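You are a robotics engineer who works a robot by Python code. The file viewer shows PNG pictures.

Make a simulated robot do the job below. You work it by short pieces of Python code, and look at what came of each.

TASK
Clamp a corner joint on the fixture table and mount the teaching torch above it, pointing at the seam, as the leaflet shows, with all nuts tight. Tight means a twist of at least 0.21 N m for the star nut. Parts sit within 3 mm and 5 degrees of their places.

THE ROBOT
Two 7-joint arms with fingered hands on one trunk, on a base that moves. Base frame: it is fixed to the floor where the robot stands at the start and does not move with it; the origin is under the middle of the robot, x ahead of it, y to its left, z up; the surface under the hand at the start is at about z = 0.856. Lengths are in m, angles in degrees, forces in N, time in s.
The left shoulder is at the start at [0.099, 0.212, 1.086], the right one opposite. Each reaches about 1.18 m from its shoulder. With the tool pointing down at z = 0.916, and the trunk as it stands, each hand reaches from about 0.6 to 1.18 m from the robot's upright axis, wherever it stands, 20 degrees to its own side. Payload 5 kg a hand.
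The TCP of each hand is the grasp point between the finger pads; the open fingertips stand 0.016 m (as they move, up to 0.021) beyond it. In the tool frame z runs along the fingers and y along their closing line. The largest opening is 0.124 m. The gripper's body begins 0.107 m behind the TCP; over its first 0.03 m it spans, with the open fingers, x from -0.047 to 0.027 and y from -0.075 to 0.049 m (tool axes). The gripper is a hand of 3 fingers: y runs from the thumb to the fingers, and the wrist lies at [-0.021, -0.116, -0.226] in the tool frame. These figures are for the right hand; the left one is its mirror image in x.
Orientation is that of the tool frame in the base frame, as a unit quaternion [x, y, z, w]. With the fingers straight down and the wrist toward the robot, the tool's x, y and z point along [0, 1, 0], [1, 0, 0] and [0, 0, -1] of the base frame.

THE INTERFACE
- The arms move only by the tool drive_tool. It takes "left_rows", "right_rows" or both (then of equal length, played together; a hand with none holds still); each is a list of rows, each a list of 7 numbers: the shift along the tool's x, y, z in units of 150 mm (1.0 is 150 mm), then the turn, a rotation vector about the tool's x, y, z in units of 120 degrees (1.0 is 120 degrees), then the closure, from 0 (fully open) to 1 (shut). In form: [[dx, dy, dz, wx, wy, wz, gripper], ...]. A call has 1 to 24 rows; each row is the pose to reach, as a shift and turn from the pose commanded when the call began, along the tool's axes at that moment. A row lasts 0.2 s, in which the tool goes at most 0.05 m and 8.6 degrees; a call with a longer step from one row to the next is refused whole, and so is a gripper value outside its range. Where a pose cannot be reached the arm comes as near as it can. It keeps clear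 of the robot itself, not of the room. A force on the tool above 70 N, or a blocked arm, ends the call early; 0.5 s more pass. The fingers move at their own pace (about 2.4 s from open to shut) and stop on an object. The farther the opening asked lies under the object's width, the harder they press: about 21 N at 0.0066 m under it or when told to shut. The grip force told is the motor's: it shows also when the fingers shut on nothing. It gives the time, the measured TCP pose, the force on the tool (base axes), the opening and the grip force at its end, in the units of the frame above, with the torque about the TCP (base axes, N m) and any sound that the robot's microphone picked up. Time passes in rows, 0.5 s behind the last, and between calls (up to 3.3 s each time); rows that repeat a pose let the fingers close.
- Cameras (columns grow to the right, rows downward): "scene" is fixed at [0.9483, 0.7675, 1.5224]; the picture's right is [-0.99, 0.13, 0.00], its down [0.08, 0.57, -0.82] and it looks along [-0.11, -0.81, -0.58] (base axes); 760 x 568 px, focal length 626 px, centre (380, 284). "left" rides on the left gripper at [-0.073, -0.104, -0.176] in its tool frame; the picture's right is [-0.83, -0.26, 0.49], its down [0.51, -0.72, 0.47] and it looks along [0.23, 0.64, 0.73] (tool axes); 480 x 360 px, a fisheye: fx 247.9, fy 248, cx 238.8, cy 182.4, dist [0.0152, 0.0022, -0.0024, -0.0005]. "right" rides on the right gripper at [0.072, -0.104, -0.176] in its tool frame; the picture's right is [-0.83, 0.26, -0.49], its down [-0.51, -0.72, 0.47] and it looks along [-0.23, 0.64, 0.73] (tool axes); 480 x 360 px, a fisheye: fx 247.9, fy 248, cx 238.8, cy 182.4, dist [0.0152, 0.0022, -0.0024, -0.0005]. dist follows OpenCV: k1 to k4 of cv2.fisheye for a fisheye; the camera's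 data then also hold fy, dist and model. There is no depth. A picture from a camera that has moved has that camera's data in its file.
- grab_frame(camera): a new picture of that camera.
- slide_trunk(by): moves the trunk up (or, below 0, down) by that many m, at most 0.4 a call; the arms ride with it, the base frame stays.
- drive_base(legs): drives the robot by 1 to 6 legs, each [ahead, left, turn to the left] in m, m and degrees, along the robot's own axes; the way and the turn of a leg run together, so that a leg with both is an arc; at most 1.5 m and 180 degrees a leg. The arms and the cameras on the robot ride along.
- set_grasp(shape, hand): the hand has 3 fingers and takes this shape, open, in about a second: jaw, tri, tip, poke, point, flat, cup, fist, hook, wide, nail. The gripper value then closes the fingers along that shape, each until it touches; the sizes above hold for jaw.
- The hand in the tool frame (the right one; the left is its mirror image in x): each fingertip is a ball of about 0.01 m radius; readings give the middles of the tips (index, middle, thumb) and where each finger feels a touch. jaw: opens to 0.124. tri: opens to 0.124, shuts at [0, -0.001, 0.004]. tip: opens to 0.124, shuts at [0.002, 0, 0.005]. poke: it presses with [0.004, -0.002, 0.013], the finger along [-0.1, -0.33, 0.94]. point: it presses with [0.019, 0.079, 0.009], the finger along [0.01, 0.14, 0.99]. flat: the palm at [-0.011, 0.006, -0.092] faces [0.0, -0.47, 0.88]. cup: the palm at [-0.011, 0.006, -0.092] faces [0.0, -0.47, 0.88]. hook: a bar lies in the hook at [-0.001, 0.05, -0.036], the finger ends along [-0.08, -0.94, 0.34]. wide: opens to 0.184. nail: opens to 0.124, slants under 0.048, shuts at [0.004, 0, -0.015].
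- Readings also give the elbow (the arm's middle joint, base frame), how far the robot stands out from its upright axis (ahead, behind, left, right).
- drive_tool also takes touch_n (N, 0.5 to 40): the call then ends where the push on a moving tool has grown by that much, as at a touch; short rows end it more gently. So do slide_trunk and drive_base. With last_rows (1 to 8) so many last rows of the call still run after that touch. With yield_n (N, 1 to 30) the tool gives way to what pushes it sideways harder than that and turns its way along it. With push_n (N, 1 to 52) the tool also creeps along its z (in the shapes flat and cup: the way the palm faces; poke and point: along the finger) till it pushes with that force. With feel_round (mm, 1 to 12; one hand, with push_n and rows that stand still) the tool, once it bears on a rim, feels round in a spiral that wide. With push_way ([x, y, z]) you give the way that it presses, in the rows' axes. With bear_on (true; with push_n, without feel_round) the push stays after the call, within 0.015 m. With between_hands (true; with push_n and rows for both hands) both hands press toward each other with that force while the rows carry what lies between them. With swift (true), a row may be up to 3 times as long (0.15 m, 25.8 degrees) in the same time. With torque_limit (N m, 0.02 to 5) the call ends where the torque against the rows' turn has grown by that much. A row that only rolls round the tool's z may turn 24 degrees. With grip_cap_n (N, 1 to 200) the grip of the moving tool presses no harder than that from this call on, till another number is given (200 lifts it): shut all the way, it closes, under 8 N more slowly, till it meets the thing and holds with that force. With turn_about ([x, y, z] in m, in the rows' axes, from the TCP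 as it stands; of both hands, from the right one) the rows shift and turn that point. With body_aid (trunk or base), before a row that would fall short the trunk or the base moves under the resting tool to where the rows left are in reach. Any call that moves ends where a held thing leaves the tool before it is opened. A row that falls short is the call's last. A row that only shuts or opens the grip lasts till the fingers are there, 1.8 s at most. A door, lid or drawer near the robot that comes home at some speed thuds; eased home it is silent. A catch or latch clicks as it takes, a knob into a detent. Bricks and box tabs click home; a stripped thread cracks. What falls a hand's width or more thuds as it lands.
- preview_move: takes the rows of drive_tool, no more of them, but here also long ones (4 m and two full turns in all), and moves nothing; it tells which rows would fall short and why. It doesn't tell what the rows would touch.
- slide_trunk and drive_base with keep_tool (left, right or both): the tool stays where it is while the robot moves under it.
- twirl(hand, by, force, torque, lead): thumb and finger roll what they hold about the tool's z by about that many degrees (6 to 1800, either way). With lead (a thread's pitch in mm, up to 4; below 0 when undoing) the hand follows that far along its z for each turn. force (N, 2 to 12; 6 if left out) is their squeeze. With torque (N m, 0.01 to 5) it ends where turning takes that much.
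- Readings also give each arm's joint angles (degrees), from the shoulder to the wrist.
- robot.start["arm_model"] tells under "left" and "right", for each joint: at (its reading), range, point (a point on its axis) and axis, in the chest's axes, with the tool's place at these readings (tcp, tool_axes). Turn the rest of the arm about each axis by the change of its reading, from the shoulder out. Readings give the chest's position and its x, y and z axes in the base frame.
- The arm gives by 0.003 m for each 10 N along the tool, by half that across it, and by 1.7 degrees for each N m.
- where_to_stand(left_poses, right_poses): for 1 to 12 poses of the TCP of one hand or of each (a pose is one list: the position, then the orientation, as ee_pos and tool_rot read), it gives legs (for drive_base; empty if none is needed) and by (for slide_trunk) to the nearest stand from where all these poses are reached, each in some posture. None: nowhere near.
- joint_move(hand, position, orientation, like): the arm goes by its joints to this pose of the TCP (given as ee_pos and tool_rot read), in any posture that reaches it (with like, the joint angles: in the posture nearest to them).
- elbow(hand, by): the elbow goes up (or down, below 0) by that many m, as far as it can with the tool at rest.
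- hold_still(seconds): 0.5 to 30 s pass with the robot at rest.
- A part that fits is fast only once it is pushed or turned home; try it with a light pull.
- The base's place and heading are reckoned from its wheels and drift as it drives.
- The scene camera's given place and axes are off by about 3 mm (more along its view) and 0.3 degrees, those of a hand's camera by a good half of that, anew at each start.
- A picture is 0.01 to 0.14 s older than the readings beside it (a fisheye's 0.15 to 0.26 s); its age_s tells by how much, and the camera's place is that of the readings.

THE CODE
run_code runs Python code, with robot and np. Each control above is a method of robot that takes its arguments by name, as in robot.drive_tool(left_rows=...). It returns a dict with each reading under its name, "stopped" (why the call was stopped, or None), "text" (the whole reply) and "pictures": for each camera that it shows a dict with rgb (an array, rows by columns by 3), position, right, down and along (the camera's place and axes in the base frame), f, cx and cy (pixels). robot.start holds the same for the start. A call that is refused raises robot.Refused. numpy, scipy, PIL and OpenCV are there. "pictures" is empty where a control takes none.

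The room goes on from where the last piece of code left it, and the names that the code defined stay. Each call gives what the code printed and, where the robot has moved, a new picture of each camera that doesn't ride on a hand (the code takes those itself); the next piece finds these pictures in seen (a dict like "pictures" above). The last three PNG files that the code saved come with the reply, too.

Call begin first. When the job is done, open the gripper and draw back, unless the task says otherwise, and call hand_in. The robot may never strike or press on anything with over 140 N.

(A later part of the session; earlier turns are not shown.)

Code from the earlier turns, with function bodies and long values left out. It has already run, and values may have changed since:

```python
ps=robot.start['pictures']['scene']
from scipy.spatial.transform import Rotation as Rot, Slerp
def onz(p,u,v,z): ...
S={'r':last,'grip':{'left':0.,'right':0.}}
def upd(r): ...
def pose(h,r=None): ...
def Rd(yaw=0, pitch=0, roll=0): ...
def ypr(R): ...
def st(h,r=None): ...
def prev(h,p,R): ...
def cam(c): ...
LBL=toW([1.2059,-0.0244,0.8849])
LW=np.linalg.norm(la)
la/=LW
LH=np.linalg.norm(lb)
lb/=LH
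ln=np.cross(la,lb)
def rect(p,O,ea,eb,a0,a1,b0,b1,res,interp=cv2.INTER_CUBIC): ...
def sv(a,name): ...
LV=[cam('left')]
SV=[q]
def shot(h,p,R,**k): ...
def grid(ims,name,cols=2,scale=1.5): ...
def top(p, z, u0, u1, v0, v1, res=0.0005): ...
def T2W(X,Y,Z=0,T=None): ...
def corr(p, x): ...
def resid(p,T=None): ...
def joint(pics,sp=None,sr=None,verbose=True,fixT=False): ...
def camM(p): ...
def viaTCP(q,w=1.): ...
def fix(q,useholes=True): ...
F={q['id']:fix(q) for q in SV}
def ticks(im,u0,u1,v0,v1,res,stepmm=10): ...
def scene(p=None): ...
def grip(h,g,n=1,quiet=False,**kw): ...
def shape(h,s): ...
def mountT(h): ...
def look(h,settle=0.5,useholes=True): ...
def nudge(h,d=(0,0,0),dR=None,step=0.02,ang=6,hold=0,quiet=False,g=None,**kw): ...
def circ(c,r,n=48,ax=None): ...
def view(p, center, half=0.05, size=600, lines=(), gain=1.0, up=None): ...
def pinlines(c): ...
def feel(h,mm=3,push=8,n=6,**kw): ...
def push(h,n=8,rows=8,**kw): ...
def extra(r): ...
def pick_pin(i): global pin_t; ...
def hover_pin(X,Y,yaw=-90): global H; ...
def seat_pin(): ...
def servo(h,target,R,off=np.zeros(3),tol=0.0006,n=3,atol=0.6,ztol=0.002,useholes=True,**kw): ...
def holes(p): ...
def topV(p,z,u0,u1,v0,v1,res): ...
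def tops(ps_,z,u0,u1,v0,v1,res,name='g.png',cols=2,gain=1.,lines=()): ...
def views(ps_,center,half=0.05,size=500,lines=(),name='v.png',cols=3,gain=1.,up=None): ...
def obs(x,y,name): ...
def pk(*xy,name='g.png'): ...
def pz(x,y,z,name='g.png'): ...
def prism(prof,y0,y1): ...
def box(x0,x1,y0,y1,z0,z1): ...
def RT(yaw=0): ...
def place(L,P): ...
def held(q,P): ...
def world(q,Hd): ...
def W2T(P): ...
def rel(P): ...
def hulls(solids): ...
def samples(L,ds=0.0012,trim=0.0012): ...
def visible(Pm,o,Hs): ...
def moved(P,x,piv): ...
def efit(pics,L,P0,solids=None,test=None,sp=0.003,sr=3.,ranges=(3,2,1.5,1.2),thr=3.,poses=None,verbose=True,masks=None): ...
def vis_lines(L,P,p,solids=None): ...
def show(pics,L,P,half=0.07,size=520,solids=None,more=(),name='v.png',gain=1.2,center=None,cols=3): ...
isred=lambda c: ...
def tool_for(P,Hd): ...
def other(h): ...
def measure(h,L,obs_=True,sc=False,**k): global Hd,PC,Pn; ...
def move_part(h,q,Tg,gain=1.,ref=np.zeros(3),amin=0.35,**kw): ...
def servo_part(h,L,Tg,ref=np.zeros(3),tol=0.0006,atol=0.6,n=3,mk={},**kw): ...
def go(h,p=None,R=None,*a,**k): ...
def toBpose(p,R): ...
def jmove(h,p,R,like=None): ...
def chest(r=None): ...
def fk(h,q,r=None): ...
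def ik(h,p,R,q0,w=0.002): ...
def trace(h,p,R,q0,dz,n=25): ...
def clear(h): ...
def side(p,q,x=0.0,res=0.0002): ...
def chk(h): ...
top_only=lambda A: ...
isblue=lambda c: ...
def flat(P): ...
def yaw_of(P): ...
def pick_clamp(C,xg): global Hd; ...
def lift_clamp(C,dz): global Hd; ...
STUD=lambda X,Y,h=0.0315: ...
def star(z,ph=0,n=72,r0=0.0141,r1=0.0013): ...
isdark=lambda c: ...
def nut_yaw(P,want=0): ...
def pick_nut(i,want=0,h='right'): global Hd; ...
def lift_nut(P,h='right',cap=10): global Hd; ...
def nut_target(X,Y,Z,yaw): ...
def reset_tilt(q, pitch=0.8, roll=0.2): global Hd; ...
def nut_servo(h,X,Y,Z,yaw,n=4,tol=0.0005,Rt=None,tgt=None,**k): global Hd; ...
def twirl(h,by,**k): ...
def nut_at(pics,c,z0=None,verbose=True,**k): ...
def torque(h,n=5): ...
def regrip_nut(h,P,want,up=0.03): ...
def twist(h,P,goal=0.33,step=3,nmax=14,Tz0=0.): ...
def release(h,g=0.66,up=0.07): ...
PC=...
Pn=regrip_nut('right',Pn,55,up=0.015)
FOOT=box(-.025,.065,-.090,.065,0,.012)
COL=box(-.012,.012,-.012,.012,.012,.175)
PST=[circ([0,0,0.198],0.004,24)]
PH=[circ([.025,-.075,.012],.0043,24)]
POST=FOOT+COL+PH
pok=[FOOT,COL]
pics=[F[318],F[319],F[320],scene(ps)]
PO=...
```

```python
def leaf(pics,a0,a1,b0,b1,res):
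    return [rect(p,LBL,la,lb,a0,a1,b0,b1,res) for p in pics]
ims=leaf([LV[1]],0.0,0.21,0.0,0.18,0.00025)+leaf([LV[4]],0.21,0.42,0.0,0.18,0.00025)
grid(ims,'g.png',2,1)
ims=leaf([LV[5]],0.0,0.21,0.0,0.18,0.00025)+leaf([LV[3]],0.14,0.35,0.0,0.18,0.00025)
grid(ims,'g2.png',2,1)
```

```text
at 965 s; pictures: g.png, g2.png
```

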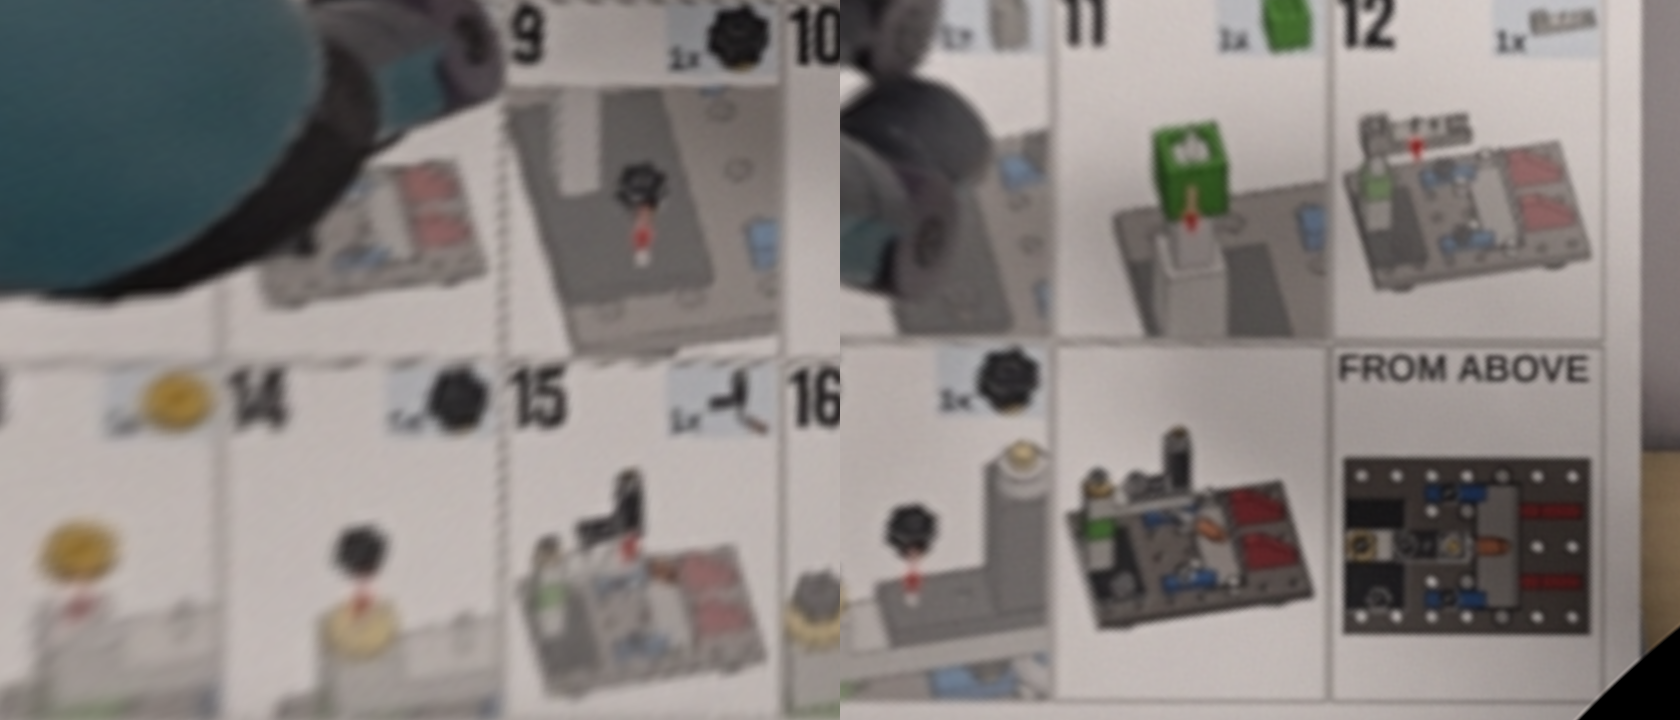

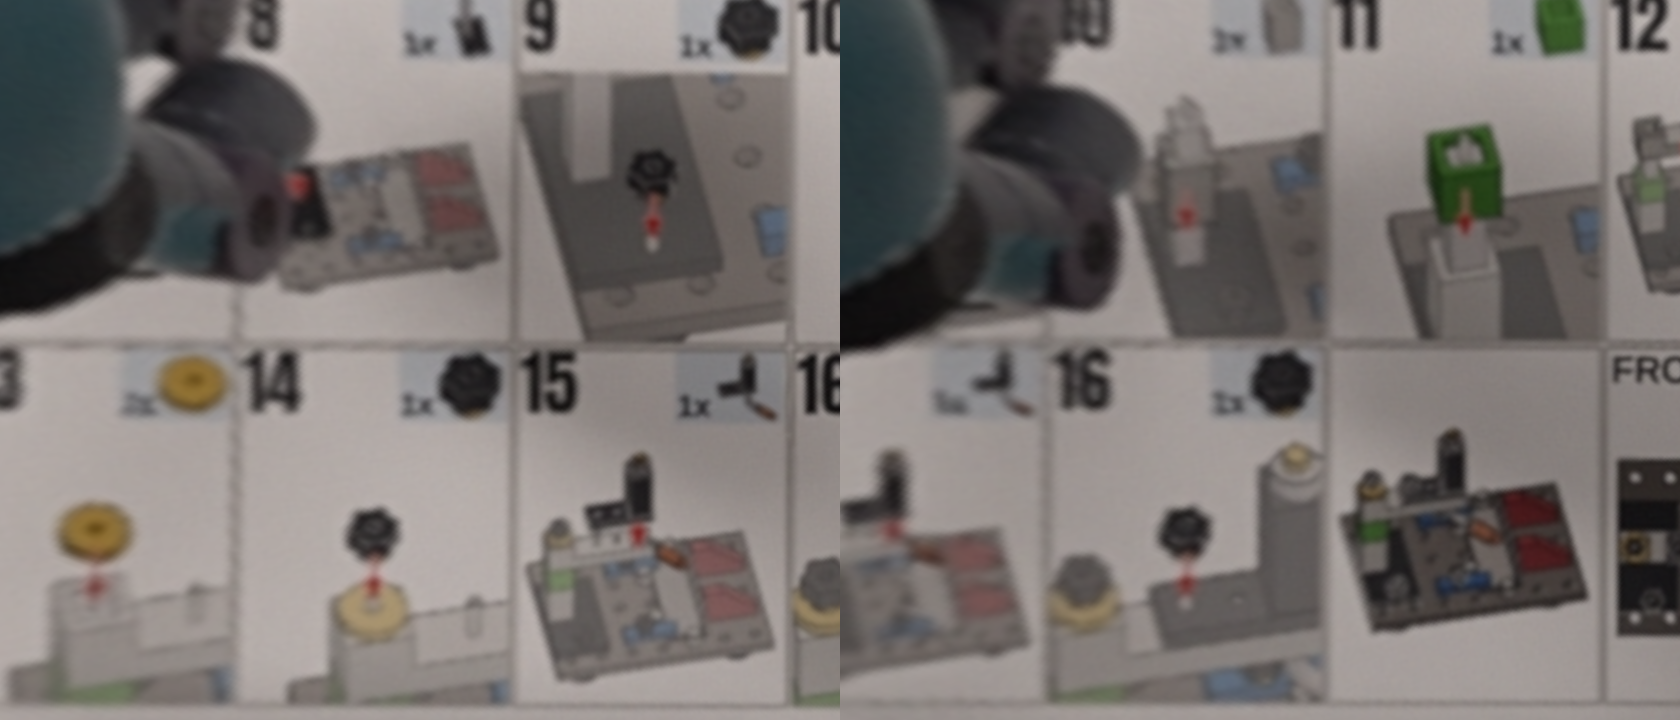

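```python
go('left',[0.84,0.30,1.13],Rd(0,0),step=0.03)
for s in ('jaw','tri'):
    shape('left',s); r=grip('left',0.8,3,quiet=True); print(s,r['left_grip_width'],r['left_fingertips'])
grip('left',0.5,2,quiet=True)
for yaw in (0,-90):
    print(yaw,prev('left',[0.993,0.369,1.02],Rd(yaw,0))['text'][:400])
clear('left')
```

```text
left t 967.1 p [0.8413 0.3002 1.1314] ypr [ 0.2  0.2 -0.3] F [-0.   0.8 -0.1] T [ 0.02 -0.01  0.04] w 0.0 gf 0.2 elb [0.43 0.56 1.12] q [127.2, 49.6, -59.2, 92.8, 67.9, -93.0, 36.7]  
jaw 0.0245 [[-0.0089, 0.0218, 0.0046], [0.016, 0.0212, 0.0046], [-0.0003, -0.0219, 0.003]]
tri 0.0232 [[-0.0119, 0.022, 0.005], [0.0123, 0.0214, 0.005], [0.0006, -0.0228, 0.0036]]
0 every row is in reach
left fingertips at the last pose, as now bent (base frame): [[1.204, 0.152, 1.013], [1.215, 0.174, 1.013], [1.135, 0.197, 1.014]]
-90 left hand would fall short: row 11, 12 (row 11: the arm is stretched; short by 0.011 m and 5.0 degrees; no clear posture reaches the last pose from here; it does with the base 0.2 m ahead and 0.0 to the left; it does with the tool turned by [-13.0, -27.0, 0.0] degrees about the base axes; with body_aid the robot looks for a place from which the rows are in reach)
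left fingertips at the last pose, 
    left elbow [0.43 0.56 1.12] wrist [0.73 0.32 1.36] lowest over bench 1.126
at 976 s; pictures: scene
```

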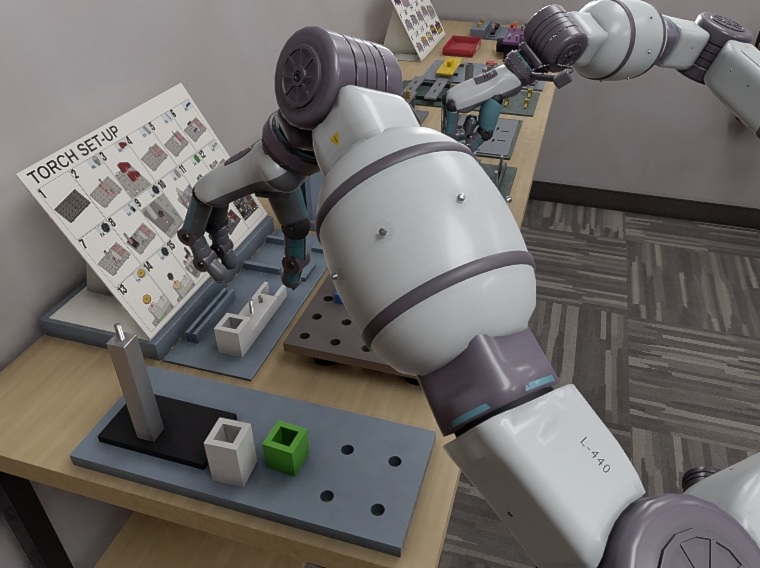

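```python
mkp=dict(solids=pok,sr=[0.3,0.3,2],sp=[0.002,0.002,0.001])
Rg=Rd(yaw_of(PO),0.5)
def GP(P): return P[0]+[0,0,0.150]
go('left',GP(PO)+[0,0,0.095],Rg,g=0.55,step=0.03); clear('left')
q=look('left'); P=efit([q],POST,PO,**mkp); print(P[0],yaw_of(P))
nudge('left',GP(P)+[0,0,0.045]-q['ep'],dR=Rg*q['eR'].inv(),step=0.005,touch_n=3,quiet=True)
q=look('left'); P=efit([q],POST,P,**mkp); print(P[0],yaw_of(P),'err',GP(P)-q['ep'])
show([q,scene()],POST+PST,P,half=0.13,size=700,solids=pok,gain=1.4)
```

```text
left t 977.8 p [0.9925 0.3668 1.1112] ypr [ 0.  -0.2 -0.3] F [-0.7  0.2 -0.5] T [0.   0.   0.01] w 0.0561 gf 0.1 elb [0.49 0.49 1.14] q [128.4, 38.2, -60.0, 60.3, 63.8, -83.1, 16.9]  
    left elbow [0.49 0.48 1.14] wrist [0.88 0.39 1.34] lowest over bench 1.116
look left 321 holes 0 est tcp [0.9917 0.3663 1.1116] [ 0.11  0.21 -0.11] read [0.9923 0.3666 1.1113]
efit n [1058] shift mm [ 0.1 -1.1  1.5] rot [ 0.7 -0.1  0.1] sd [0.12 0.08 0.44] [0.07 0.07 0.09]
[0.9934 0.3686 0.8707] 0.4562345097713063
look left 322 holes 0 est tcp [0.9941 0.3708 1.0656] [ 0.42  0.52 -0.04] read [0.9943 0.3702 1.0651]
efit n [1002] shift mm [0.1 0.2 1.3] rot [ 0.  -0.1 -0. ] sd [0.11 0.06 0.33] [0.06 0.06 0.07]
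[0.9935 0.3688 0.872 ] 0.44427629841433713 err [-0.0006 -0.002  -0.0436]
at 981 s; pictures: scene, v.png
```

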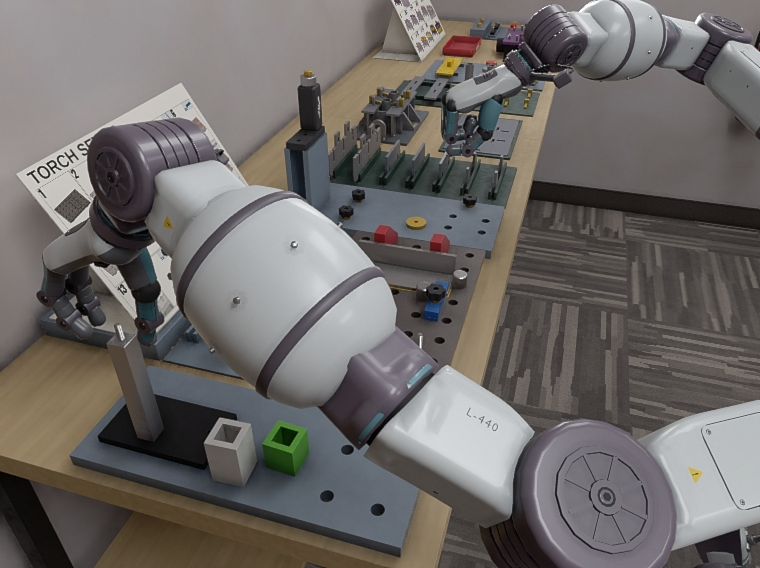

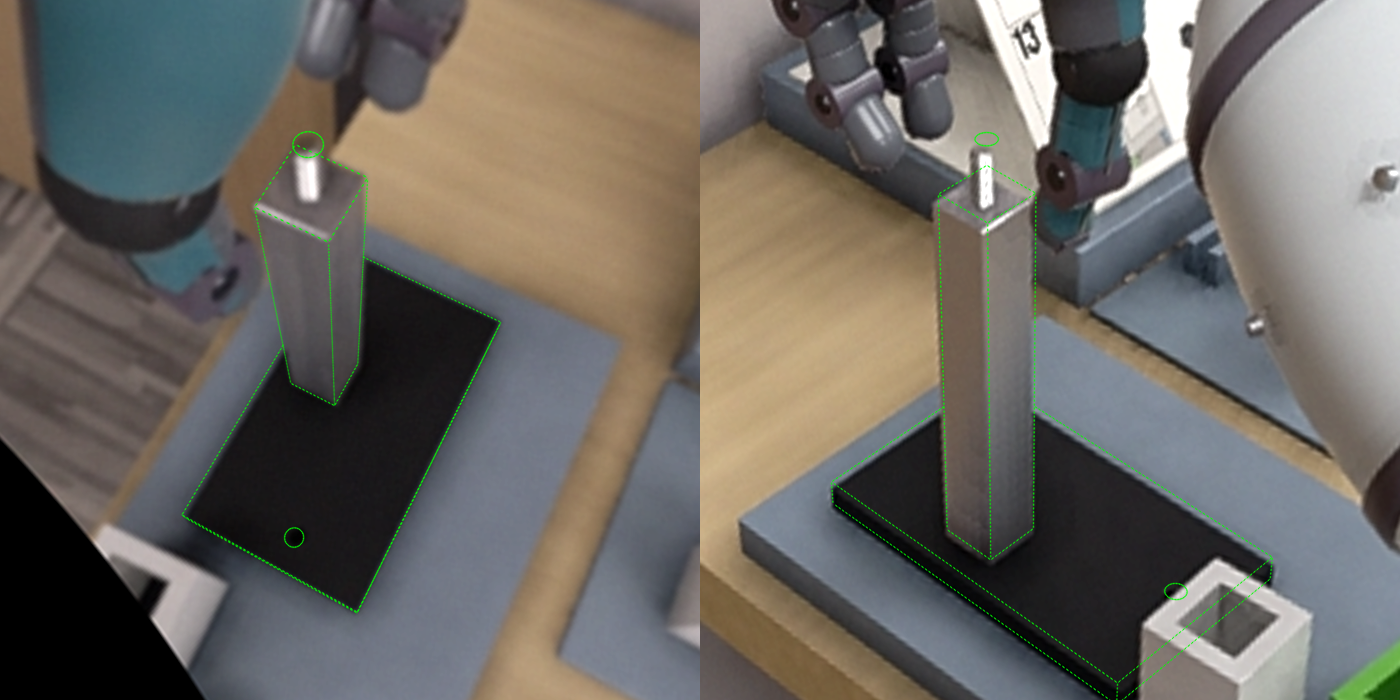

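```python
P=efit([q,scene()],POST,PO,**mkp); print(P[0],yaw_of(P),'err',GP(P)-q['ep'])
nudge('left',GP(P)-q['ep'],step=0.004,touch_n=3,quiet=True)
q=look('left'); P=efit([q,scene()],POST,PO,**mkp); e=GP(P)-q['ep']; print(P[0],yaw_of(P),'err',e)
if abs(e[:2]).max()>0.0008:
    nudge('left',e*0.8,touch_n=3,quiet=True); q=look('left'); P=efit([q,scene()],POST,PO,**mkp); e=GP(P)-q['ep']; print(P[0],yaw_of(P),'err',e)
T0,F0=torque('left',4); print('T0',T0,'F0',F0)
show([q,scene()],POST+PST,P,half=0.13,size=700,solids=pok,gain=1.4)
```

```text
efit n [1025, 1049] shift mm [ 0.9 -0.7 -0.9] rot [0.3 0.2 0. ] sd [0.06 0.04 0.09] [0.03 0.04 0.05]
[0.994  0.3687 0.8681] 0.36449660126973527 err [-0.0001 -0.0021 -0.0475]
look left 323 holes 0 est tcp [0.9943 0.3699 1.0189] [ 0.39  0.52 -0.06] read [0.9945 0.3702 1.0188]
efit n [997, 1049] shift mm [0.2 0.  0. ] rot [0.3 0.1 0. ] sd [0.05 0.04 0.08] [0.03 0.03 0.05]
[0.9933 0.3693 0.8691] 0.37448407918313364 err [-0.001  -0.0005  0.0002]
look left 324 holes 0 est tcp [0.9921 0.3692 1.0189] [ 0.38  0.47 -0.06] read [0.9932 0.3694 1.0185]
efit n [915, 1055] shift mm [-0.   0.  -0.1] rot [0.2 0.2 0. ] sd [0.05 0.04 0.08] [0.03 0.04 0.05]
[0.9931 0.3693 0.869 ] 0.3861645483203944 err [0.001  0.     0.0001]
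T0 [ 0.0189 -0.0051 -0.0175] F0 [ 0.0877  0.288  -0.25  ]
at 988 s; pictures: scene, v.png
```

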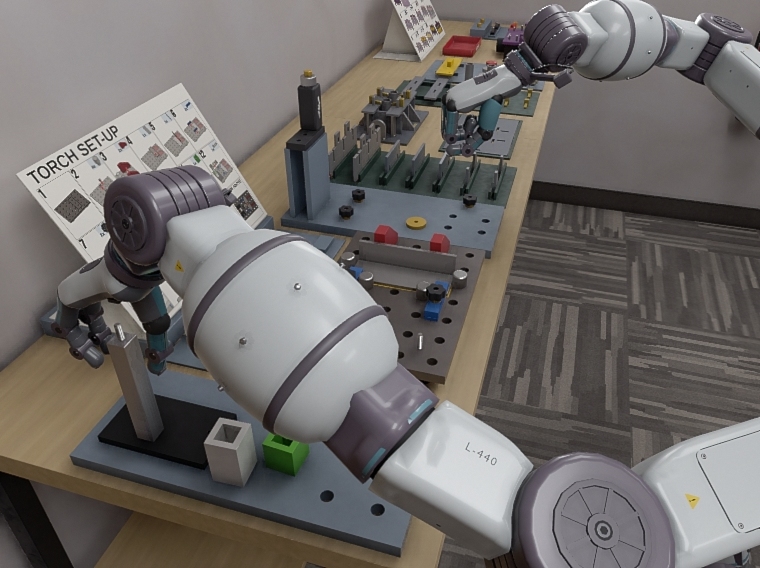

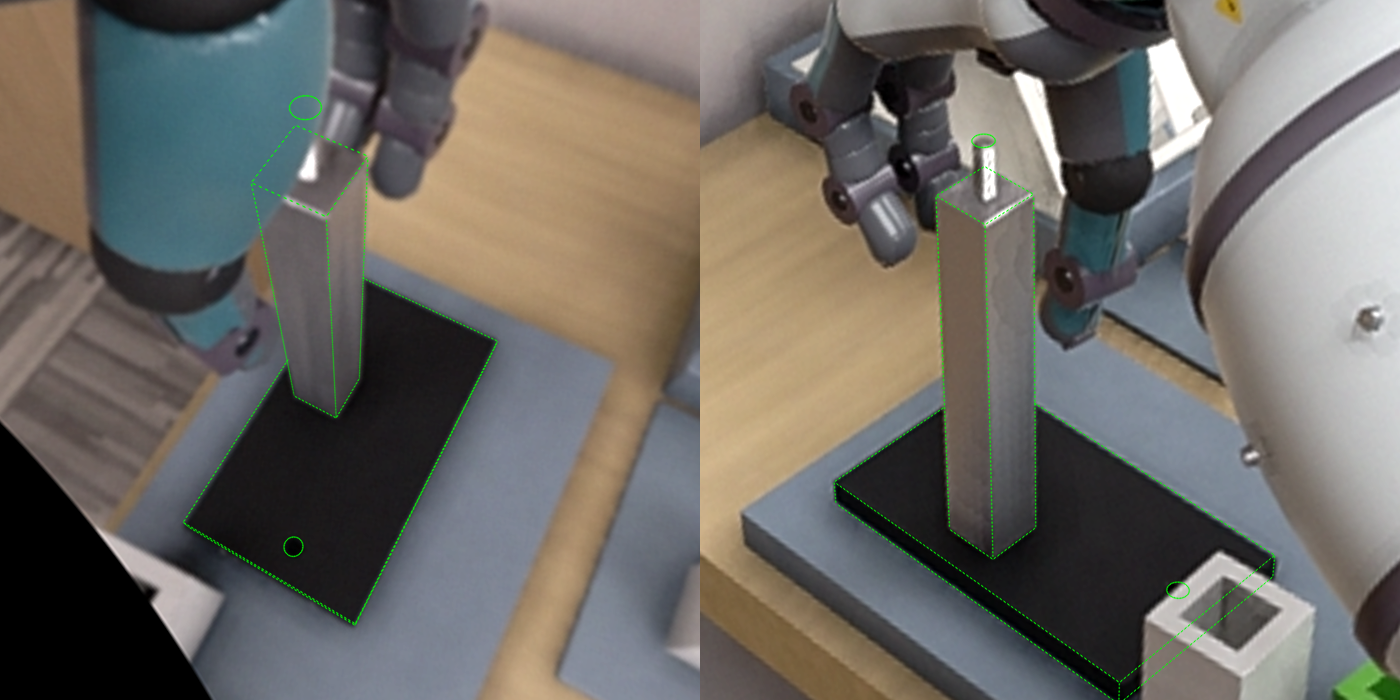

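```python
grip('left',0.76,2,quiet=True,grip_cap_n=21)
grip('left',1.0,4,grip_cap_n=21); chk('left')
mk2=dict(solids=pok,sr=[2,2,2],sp=[0.002,0.002,0.002])
q=look('left'); P=efit([q,scene()],POST,P,**mk2); rel(P); Hd=held(q,P); print(Hd[0])
nudge('left',[0,0,0.007],step=0.0015,hold=2); chk('left')
q=look('left'); P=efit([q,scene()],POST,world(q,Hd),**mk2); rel(P); Hd=held(q,P); print(Hd[0])
T1,F1=torque('left',4); print('T',T1-T0,'F',F1-F0)
show([q,scene()],POST+PST,P,half=0.13,size=700,solids=pok,gain=1.4)
```

```text
left t 991.2 p [0.9944 0.3697 1.0196] ypr [ 0.4  0.7 -0. ] F [ 1.9  0.6 -0.2] T [ 0.06 -0.09  0.  ] w 0.0199 gf 20.8 elb [0.48 0.51 1.08] q [121.7, 41.7, -61.4, 66.5, 62.7, -77.0, 20.6]  
   tips [[-0.0118, 0.0204, 0.0051], [0.0123, 0.0203, 0.0049], [-0.0005, -0.0186, 0.0033]] ['left_touch: [[-0.0122, 0.0123, 0.0053], [0.0128, 0.0131, 0.0052], [-0.0002, -0.0122, 0.0033]]']
   w 0.0199 [[-0.0122, 0.0123, 0.0053], [0.0128, 0.0131, 0.0052], [-0.0002, -0.0122, 0.0033]]
look left 325 holes 0 est tcp [0.9931 0.3693 1.0193] [ 0.37  0.59 -0.04] read [0.9944 0.3697 1.0196]
efit n [951, 1029] shift mm [-0.5  0.1  0.2] rot [ 0.1 -0.   0.1] sd [0.06 0.04 0.08] [0.03 0.04 0.05]
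   in table frame mm [-371.   228.9  -34.7] xyz deg [-0.1   0.18  0.09]
[ 0.0003 -0.0021  0.15  ]
left t 993.2 p [0.9951 0.3675 1.0232] ypr [ 0.4  0.5 -0.1] F [-0.3 -0.7 -6.7] T [ 0.04 -0.01 -0.01] w 0.0195 gf 20.9 elb [0.48 0.51 1.09] q [122.0, 41.4, -61.3, 66.2, 62.7, -77.4, 20.5]  
    ['left_touch: [[-0.012, 0.0128, 0.0053], [0.0118, 0.0132, 0.0041], [0.0003, -0.012, 0.0036]]']
   w 0.0195 [[-0.012, 0.0128, 0.0053], [0.0118, 0.0132, 0.0041], [0.0003, -0.012, 0.0036]]
look left 326 holes 0 est tcp [0.995  0.3679 1.0231] [ 0.38  0.54 -0.09] read [0.9951 0.3675 1.0231]
efit n [946, 1037] shift mm [-0.1  0.8 -2.1] rot [ 0.5 -0.3 -0.3] sd [0.06 0.04 0.08] [0.03 0.04 0.05]
   in table frame mm [-370.7  230.8  -32.8] xyz deg [ 0.12  0.65 -0.19]
[ 0.0015 -0.002   0.152 ]
T [-0.004  -0.0211 -0.0025] F [-0.1531 -0.9235 -7.275 ]
at 996 s; pictures: scene, v.png
```

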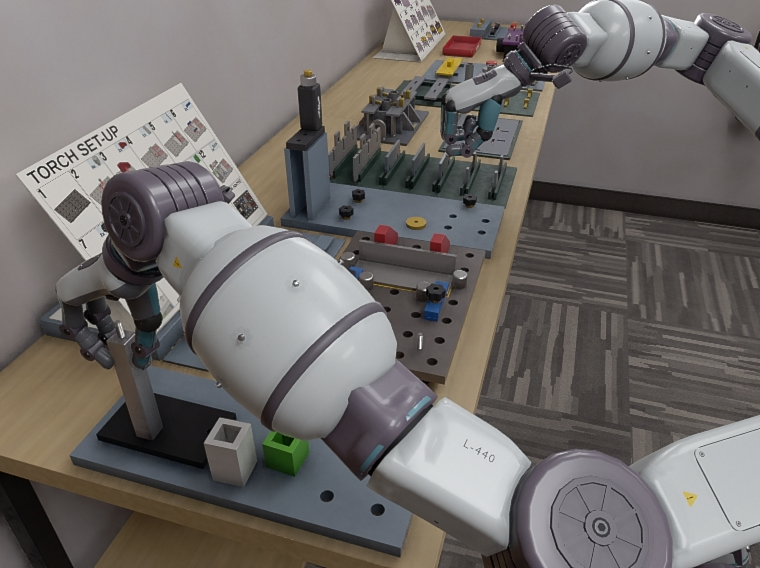

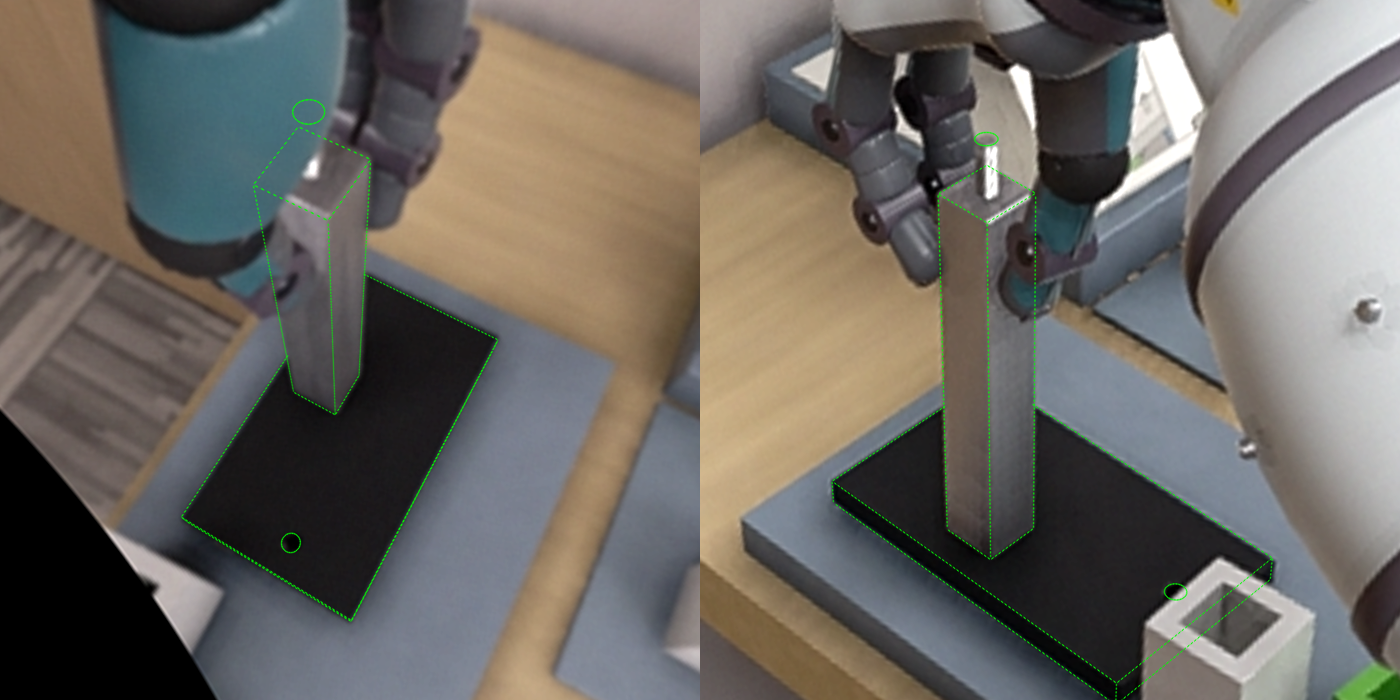

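```python
for dz in (0.007,0.007):
    nudge('left',[0,0,dz],step=0.001,hold=2); chk('left')
    q=look('left'); P=efit([q,scene()],POST,world(q,Hd),ranges=(5,3,2,1.5,1.2),**mk2); rel(P); Hd=held(q,P); print(Hd[0])
    T1,F1=torque('left',3); print('T',T1-T0,'F',F1-F0)
show([q,scene()],POST+PST,P,half=0.13,size=700,solids=pok,gain=1.4)
```

```text
left t 997.6 p [0.9926 0.3687 1.0326] ypr [ 0.4  0.7 -0. ] F [ 0.2 -0.4 -5.9] T [ 0.04 -0.09  0.01] w 0.0195 gf 21.3 elb [0.48 0.51 1.09] q [122.6, 41.2, -61.0, 65.9, 62.8, -78.0, 20.2]  
    ['left_touch: [[-0.0125, 0.0124, 0.0042], [0.0121, 0.0132, 0.0047], [-0.0003, -0.0124, 0.0031]]']
   w 0.0195 [[-0.0125, 0.0124, 0.0042], [0.0121, 0.0132, 0.0047], [-0.0003, -0.0124, 0.0031]]
look left 327 holes 0 est tcp [0.9933 0.369  1.032 ] [0.31 0.62 0.02] read [0.9927 0.3689 1.0322]
efit n [946, 1060] shift mm [0.7 0.2 1.4] rot [-0.1 -0.4 -0.1] sd [0.06 0.04 0.08] [0.03 0.04 0.05]
   in table frame mm [-372.2  230.4  -22.5] xyz deg [ 0.65  0.69 -0.3 ]
[ 0.0017 -0.0009  0.1505]
T [ 0.0008 -0.0776  0.0008] F [-0.3069 -0.609  -6.3167]
left t 1002.2 p [0.9937 0.3683 1.0404] ypr [0.4 0.6 0. ] F [-0.2  0.6 -7.3] T [ 0.04 -0.05 -0.03] w 0.0189 gf 21.6 elb [0.48 0.51 1.1 ] q [123.9, 41.5, -62.9, 65.6, 64.0, -77.7, 20.4]  
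    ['left_touch: [[-0.0125, 0.0133, 0.005], [0.0118, 0.0116, 0.0058], [-0.0007, -0.0126, 0.0025]]']
   w 0.0189 [[-0.0125, 0.0133, 0.005], [0.0118, 0.0116, 0.0058], [-0.0007, -0.0126, 0.0025]]
look left 328 holes 0 est tcp [0.9936 0.3687 1.0408] [0.39 0.55 0.07] read [0.9938 0.3683 1.0402]
efit n [948, 1023] shift mm [-0.   2.7 -1.5] rot [ 1.8 -0.   1. ] sd [0.05 0.04 0.08] [0.03 0.04 0.05]
   in table frame mm [-376.2  230.3  -14.8] xyz deg [0.6  2.53 0.78]
[ 0.0059 -0.0011  0.1517]
T [ 0.0589 -0.0362  0.0275] F [-0.3996 -0.248  -7.2833]
at 1004 s; pictures: scene, v.png
```

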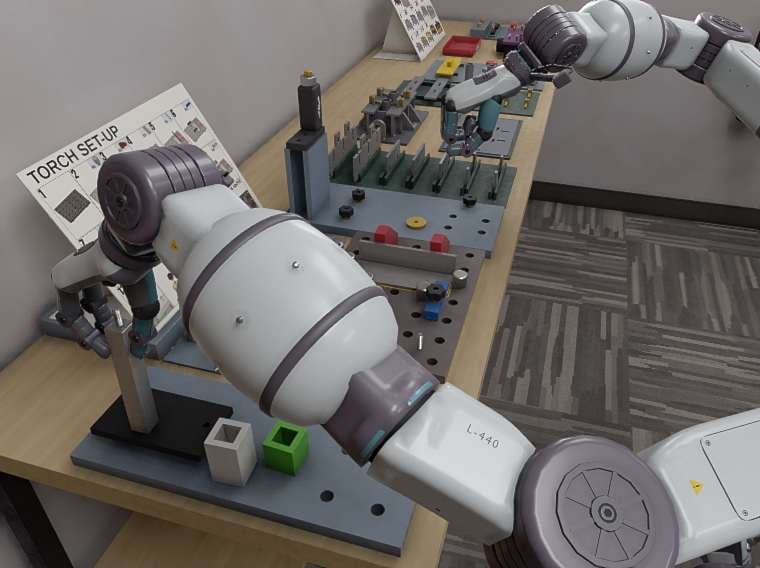

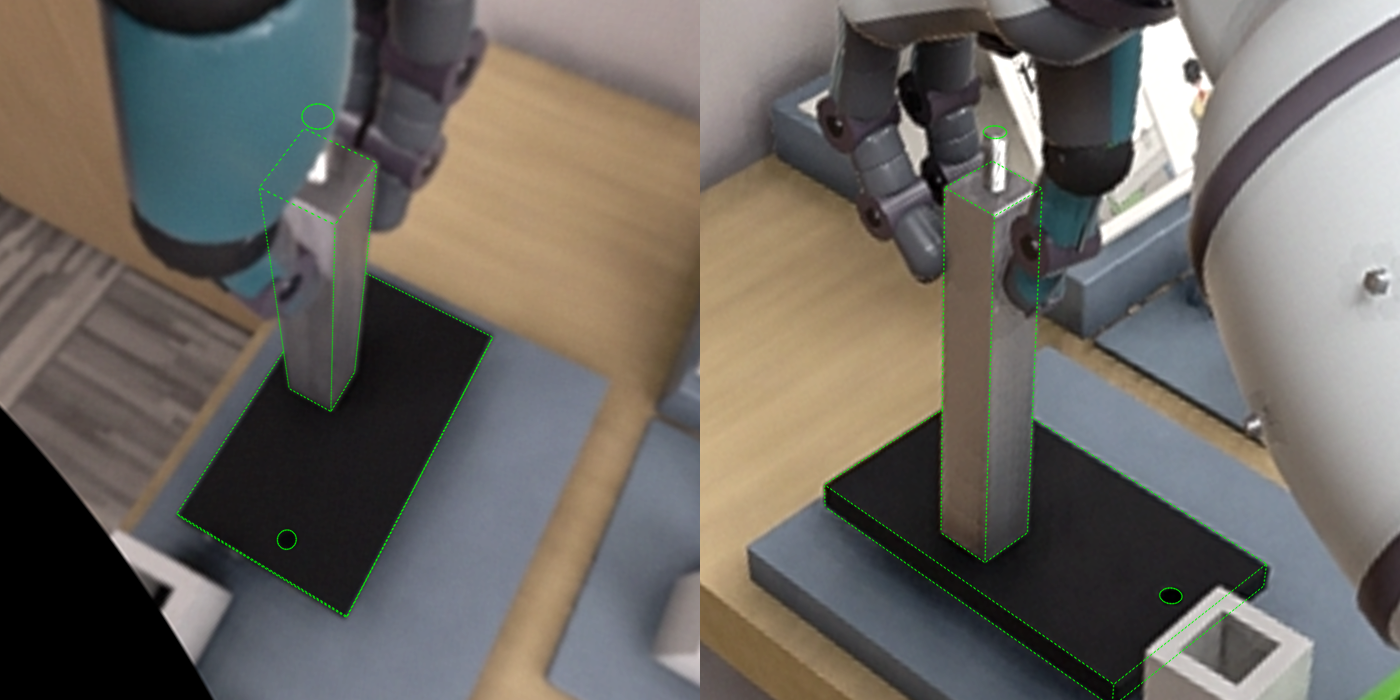

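```python
def mpost(pics_extra=None,**k):
    global Hd,Pn,PC
    q=look('left'); PC=[q]+(pics_extra() if pics_extra else [scene()])
    Pn=efit(PC,POST,world(q,Hd),**{**dict(ranges=(5,3,2,1.5,1.2)),**mk2,**k}); rel(Pn); Hd=held(q,Pn); print('  Hd',Hd[0],Hd[1].as_euler('xyz',degrees=True).round(2)); return q
upd(robot.hold_still(seconds=5)); q=mpost(); chk('left')
Tg=(Pn[0]+[0,0,0.004],RT(0))
move_part('left',q,Tg,step=0.002,ang=0.6); q=mpost(); chk('left')
upd(robot.hold_still(seconds=5)); q=mpost(); chk('left')
T1,F1=torque('left',3); print('T',T1-T0,'F',F1-F0)
```

```text
look left 329 holes 0 est tcp [0.9935 0.3686 1.0408] [0.39 0.55 0.06] read [0.9937 0.3682 1.0402]
efit n [940, 1029] shift mm [-0.6  1.2 -0.4] rot [ 0.7  0.2 -0.8] sd [0.06 0.04 0.08] [0.03 0.04 0.05]
   in table frame mm [-377.8  229.6  -15.1] xyz deg [ 0.37  3.21 -0.06]
  Hd [ 0.0075 -0.0017  0.152 ] [ 179.82   -3.15 -179.94]
   w 0.0171 [[-0.0134, 0.0129, 0.0057], [0.0119, 0.0127, 0.0051], [0.0, -0.0128, 0.0039]]
look left 330 holes 0 est tcp [0.9937 0.3766 1.0441] [ 0.38  0.5  -3.24] read [0.9933 0.3768 1.0438]
efit n [734, 1065] shift mm [ 0.7  1.9 -0.9] rot [ 1.1 -0.1  0.2] sd [0.06 0.04 0.08] [0.03 0.04 0.05]
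   in table frame mm [-379.7  230.5  -12.7] xyz deg [0.44 1.01 0.05]
  Hd [ 0.0103 -0.001   0.1525] [179.94  -4.25 179.91]
   w 0.017 [[-0.0135, 0.013, 0.0051], [0.0125, 0.0126, 0.0051], [0.0001, -0.0123, 0.004]]
look left 331 holes 0 est tcp [0.9936 0.3768 1.0455] [ 0.38  0.49 -3.08] read [0.9933 0.3768 1.0444]
efit n [797, 1075] shift mm [-0.3 -0.9  0.2] rot [-0.6 -0.  -0.3] sd [0.06 0.04 0.09] [0.03 0.04 0.06]
   in table frame mm [-379.   230.2  -11.2] xyz deg [ 0.44  0.53 -0.2 ]
  Hd [ 0.0088 -0.0012  0.1524] [ 179.94   -3.61 -179.85]
   w 0.0179 [[-0.0129, 0.0132, 0.0045], [0.0117, 0.0135, 0.0059], [-0.0005, -0.012, 0.0039]]
T [ 0.0812 -0.0369  0.0375] F [-0.2161 -0.5672 -7.5167]
at 1019 s; pictures: scene
```

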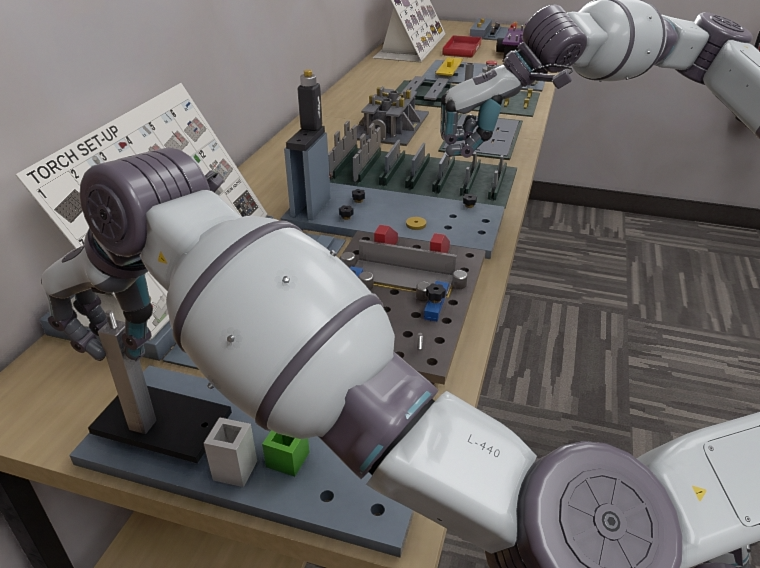

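```python
import io,contextlib
def quiet(f,*a,**k):
    with contextlib.redirect_stdout(io.StringIO()): return f(*a,**k)
for i in range(10):
    q=quiet(mpost); r=S['r']
    print(r['clock'],'Hd',(Hd[0]*1e3).round(1),Hd[1].as_euler('xyz',degrees=True).round(2),'w',r['left_grip_width'],'gf',r['left_grasp_force'],r['left_fingertips'])
```

```text
1019.4 Hd [  9.   -1.3 152.2] [ 179.91   -3.66 -179.82] w 0.0179 gf 21.2 [[-0.0134, 0.018, 0.0049], [0.0119, 0.0196, 0.0045], [-0.0001, -0.0199, 0.0043]]
1019.9 Hd [  8.9  -1.2 152.3] [ 179.93   -3.66 -179.82] w 0.0179 gf 21.0 [[-0.0134, 0.018, 0.0049], [0.0119, 0.0196, 0.0045], [-0.0001, -0.0199, 0.0043]]
1020.4 Hd [  8.9  -1.3 152.2] [ 179.92   -3.63 -179.8 ] w 0.0179 gf 21.3 [[-0.0134, 0.018, 0.0049], [0.0119, 0.0196, 0.0045], [-0.0001, -0.0199, 0.0043]]
1020.9 Hd [  8.9  -1.3 152.2] [ 179.9    -3.66 -179.8 ] w 0.0179 gf 20.8 [[-0.0134, 0.018, 0.0049], [0.0119, 0.0196, 0.0045], [-0.0001, -0.0199, 0.0043]]
1021.4 Hd [  8.9  -1.3 152.2] [ 179.89   -3.65 -179.8 ] w 0.0179 gf 21.3 [[-0.0134, 0.018, 0.0049], [0.0119, 0.0196, 0.0045], [-0.0001, -0.0199, 0.0043]]
1021.9 Hd [  8.9  -1.2 152.3] [ 179.93   -3.66 -179.79] w 0.0179 gf 20.9 [[-0.0134, 0.018, 0.0049], [0.0119, 0.0196, 0.0045], [-0.0001, -0.0199, 0.0043]]
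1022.4 Hd [  8.9  -1.4 152.2] [ 179.88   -3.64 -179.78] w 0.0179 gf 21.3 [[-0.0134, 0.018, 0.0049], [0.0119, 0.0196, 0.0045], [-0.0001, -0.0199, 0.0043]]
1022.9 Hd [  9.   -1.4 152.2] [ 179.87   -3.65 -179.78] w 0.0179 gf 21.3 [[-0.0134, 0.018, 0.0049], [0.0119, 0.0196, 0.0045], [-0.0001, -0.0199, 0.0043]]
1023.5 Hd [  9.   -1.4 152.2] [ 179.89   -3.66 -179.79] w 0.0179 gf 20.6 [[-0.0134, 0.018, 0.0049], [0.0119, 0.0196, 0.0045], [-0.0001, -0.0199, 0.0043]]
1024.0 Hd [  9.   -1.3 152.2] [ 179.9    -3.65 -179.78] w 0.0179 gf 21.3 [[-0.0134, 0.018, 0.0049], [0.0119, 0.0196, 0.0045], [-0.0001, -0.0199, 0.0043]]
at 1024 s; pictures: scene
```

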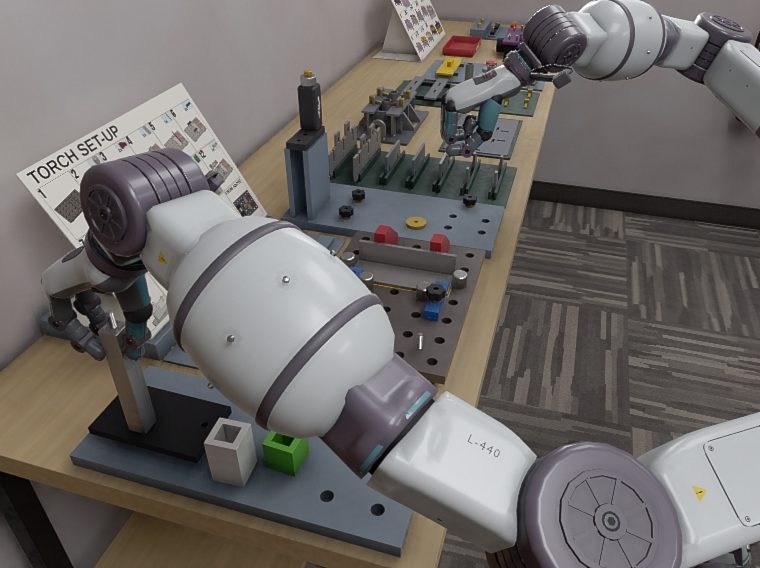

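```python
nudge('left',[0,0,0.075],step=0.006,quiet=True); chk('left')
q=mpost(); ql_=q; sc1=scene()
tops([q,sc1],0.8685,0.88,1.09,0.28,0.43,0.0004,cols=2,gain=1.5)
qr=look('right',0); sv(qr['rgb'],'r.png'); print(qr['position'],qr['along'])
```

```text
w 0.0177 [[-0.0124, 0.0128, 0.0056], [0.0118, 0.0125, 0.0065], [0.0001, -0.0119, 0.0039]]
look left 342 holes 1 est tcp [0.9946 0.3776 1.1208] [ 0.34  0.47 -3.14] read [0.9948 0.3772 1.1204]
efit n [955, 1040] shift mm [-0.6 -0.2  0.3] rot [-0.2  0.4  0.2] sd [0.05 0.04 0.07] [0.03 0.03 0.05]
   in table frame mm [-379.4  229.9   64.5] xyz deg [-0.06  0.33 -0.08]
  Hd [ 0.0086 -0.0024  0.152 ] [179.47  -3.46 180.  ]
look right 343 holes 14 est tcp [ 0.7216 -0.2502  1.0494] [19.83 10.25  0.04] read [ 0.7209 -0.2512  1.0496]
[ 0.5705 -0.2283  1.2051] [ 0.7938  0.0407 -0.6069]
at 1027 s; pictures: scene, g.png, r.png
```

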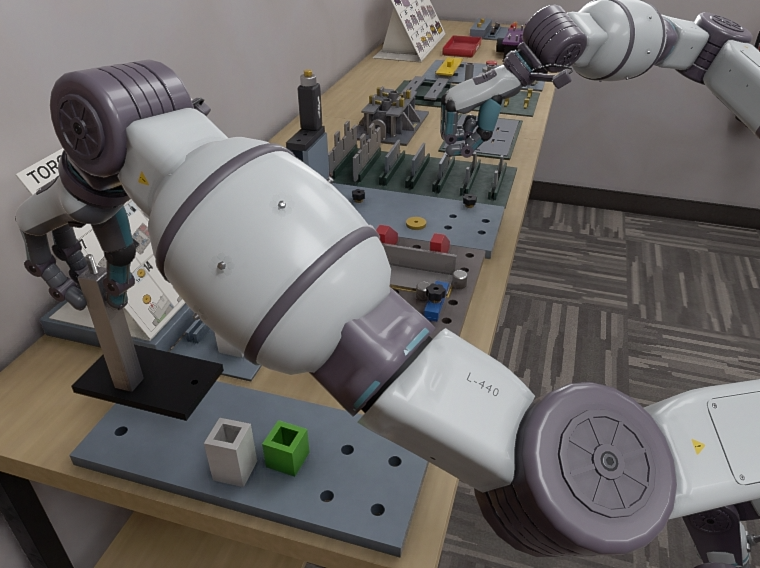

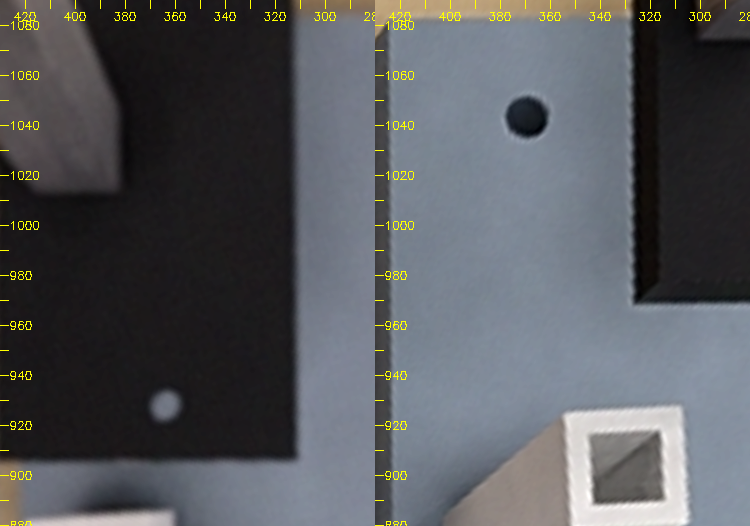

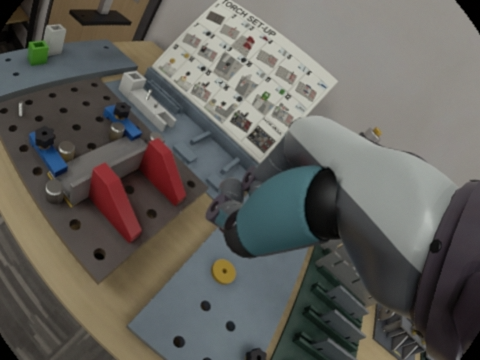

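```python
PT=(T2W(-0.150,0,0),RT(0))
Tg=(T2W(-0.150,0,0.064),RT(0)); p,R=tool_for(Tg,Hd); print(p,ypr(R))
go('left',p,pose('left')[1],step=0.012); chk('left'); clear('left')
print(prev('right',[0.70,-0.08,1.03],Rd(65,25))['text'][:200])
go('right',[0.70,-0.08,1.03],Rd(65,25),step=0.03,touch_n=6); clear('right')
qr=look('right'); sv(qr['rgb'],'r.png'); print(qr['position'],qr['along'])
q=look('left',0); sv(q['rgb'],'l.png')
tops([scene()],0.8685,0.88,1.09,0.28,0.43,0.0004,cols=1,gain=1.5)
```

```text
[0.7662 0.1473 1.1202] [ 0.4277  0.5297 -3.4629]
left t 1034.2 p [0.7657 0.1476 1.1209] ypr [ 0.5  0.3 -3.2] F [-0.1  0.6 -6.8] T [ 0.07 -0.09 -0.06] w 0.0184 gf 21.5 elb [0.47 0.52 1.12] q [127.0, 43.0, -58.6, 107.3, 67.8, -99.7, 57.3]  
    ['left_touch: [[-0.0134, 0.0133, 0.0048], [0.0123, 0.013, 0.0054], [-0.0011, -0.012, 0.0039]]']
   w 0.0184 [[-0.0134, 0.0133, 0.0048], [0.0123, 0.013, 0.0054], [-0.0011, -0.012, 0.0039]]
    left elbow [0.47 0.52 1.12] wrist [0.65 0.18 1.35] lowest over bench 1.119
every row is in reach
right fingertips at the last pose, as now bent (base frame): [[0.688, -0.121, 1.09], [0.701, -0.139, 1.089], [0.709, -0.078, 1.059]]
right t 1042.4 p [ 0.6978 -0.0791  1.0271] ypr [65.  25.1  0.3] F [-0.1 -0.8 -0.6] T [-0.02  0.02  0.  ] w 0.0003 gf 0.1 elb [ 0.35 -0.61  1.14] q [137.8, 61.4, -92.0, 116.9, 113.8, -34.1, -16.7]  
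    ['left_touch: [[-0.0116, 0.0139, 0.0052], [0.0122, 0.0128, 0.0053], [0.0004, -0.0116, 0.0039]]']
    right elbow [ 0.36 -0.61  1.14] wrist [ 0.63 -0.27  1.18] lowest over bench 1.091
look right 344 holes 7 est tcp [ 0.6964 -0.0792  1.0259] [64.89 25.09  0.33] read [ 0.6977 -0.0801  1.0271]
[ 0.5599 -0.2032  1.1422] [ 0.5839  0.7104 -0.3928]
look left 345 holes 4 est tcp [0.7645 0.1464 1.1213] [ 0.59  0.24 -3.2 ] read [0.7656 0.1474 1.1216]
at 1043 s; pictures: scene, r.png, l.png, g.png
```

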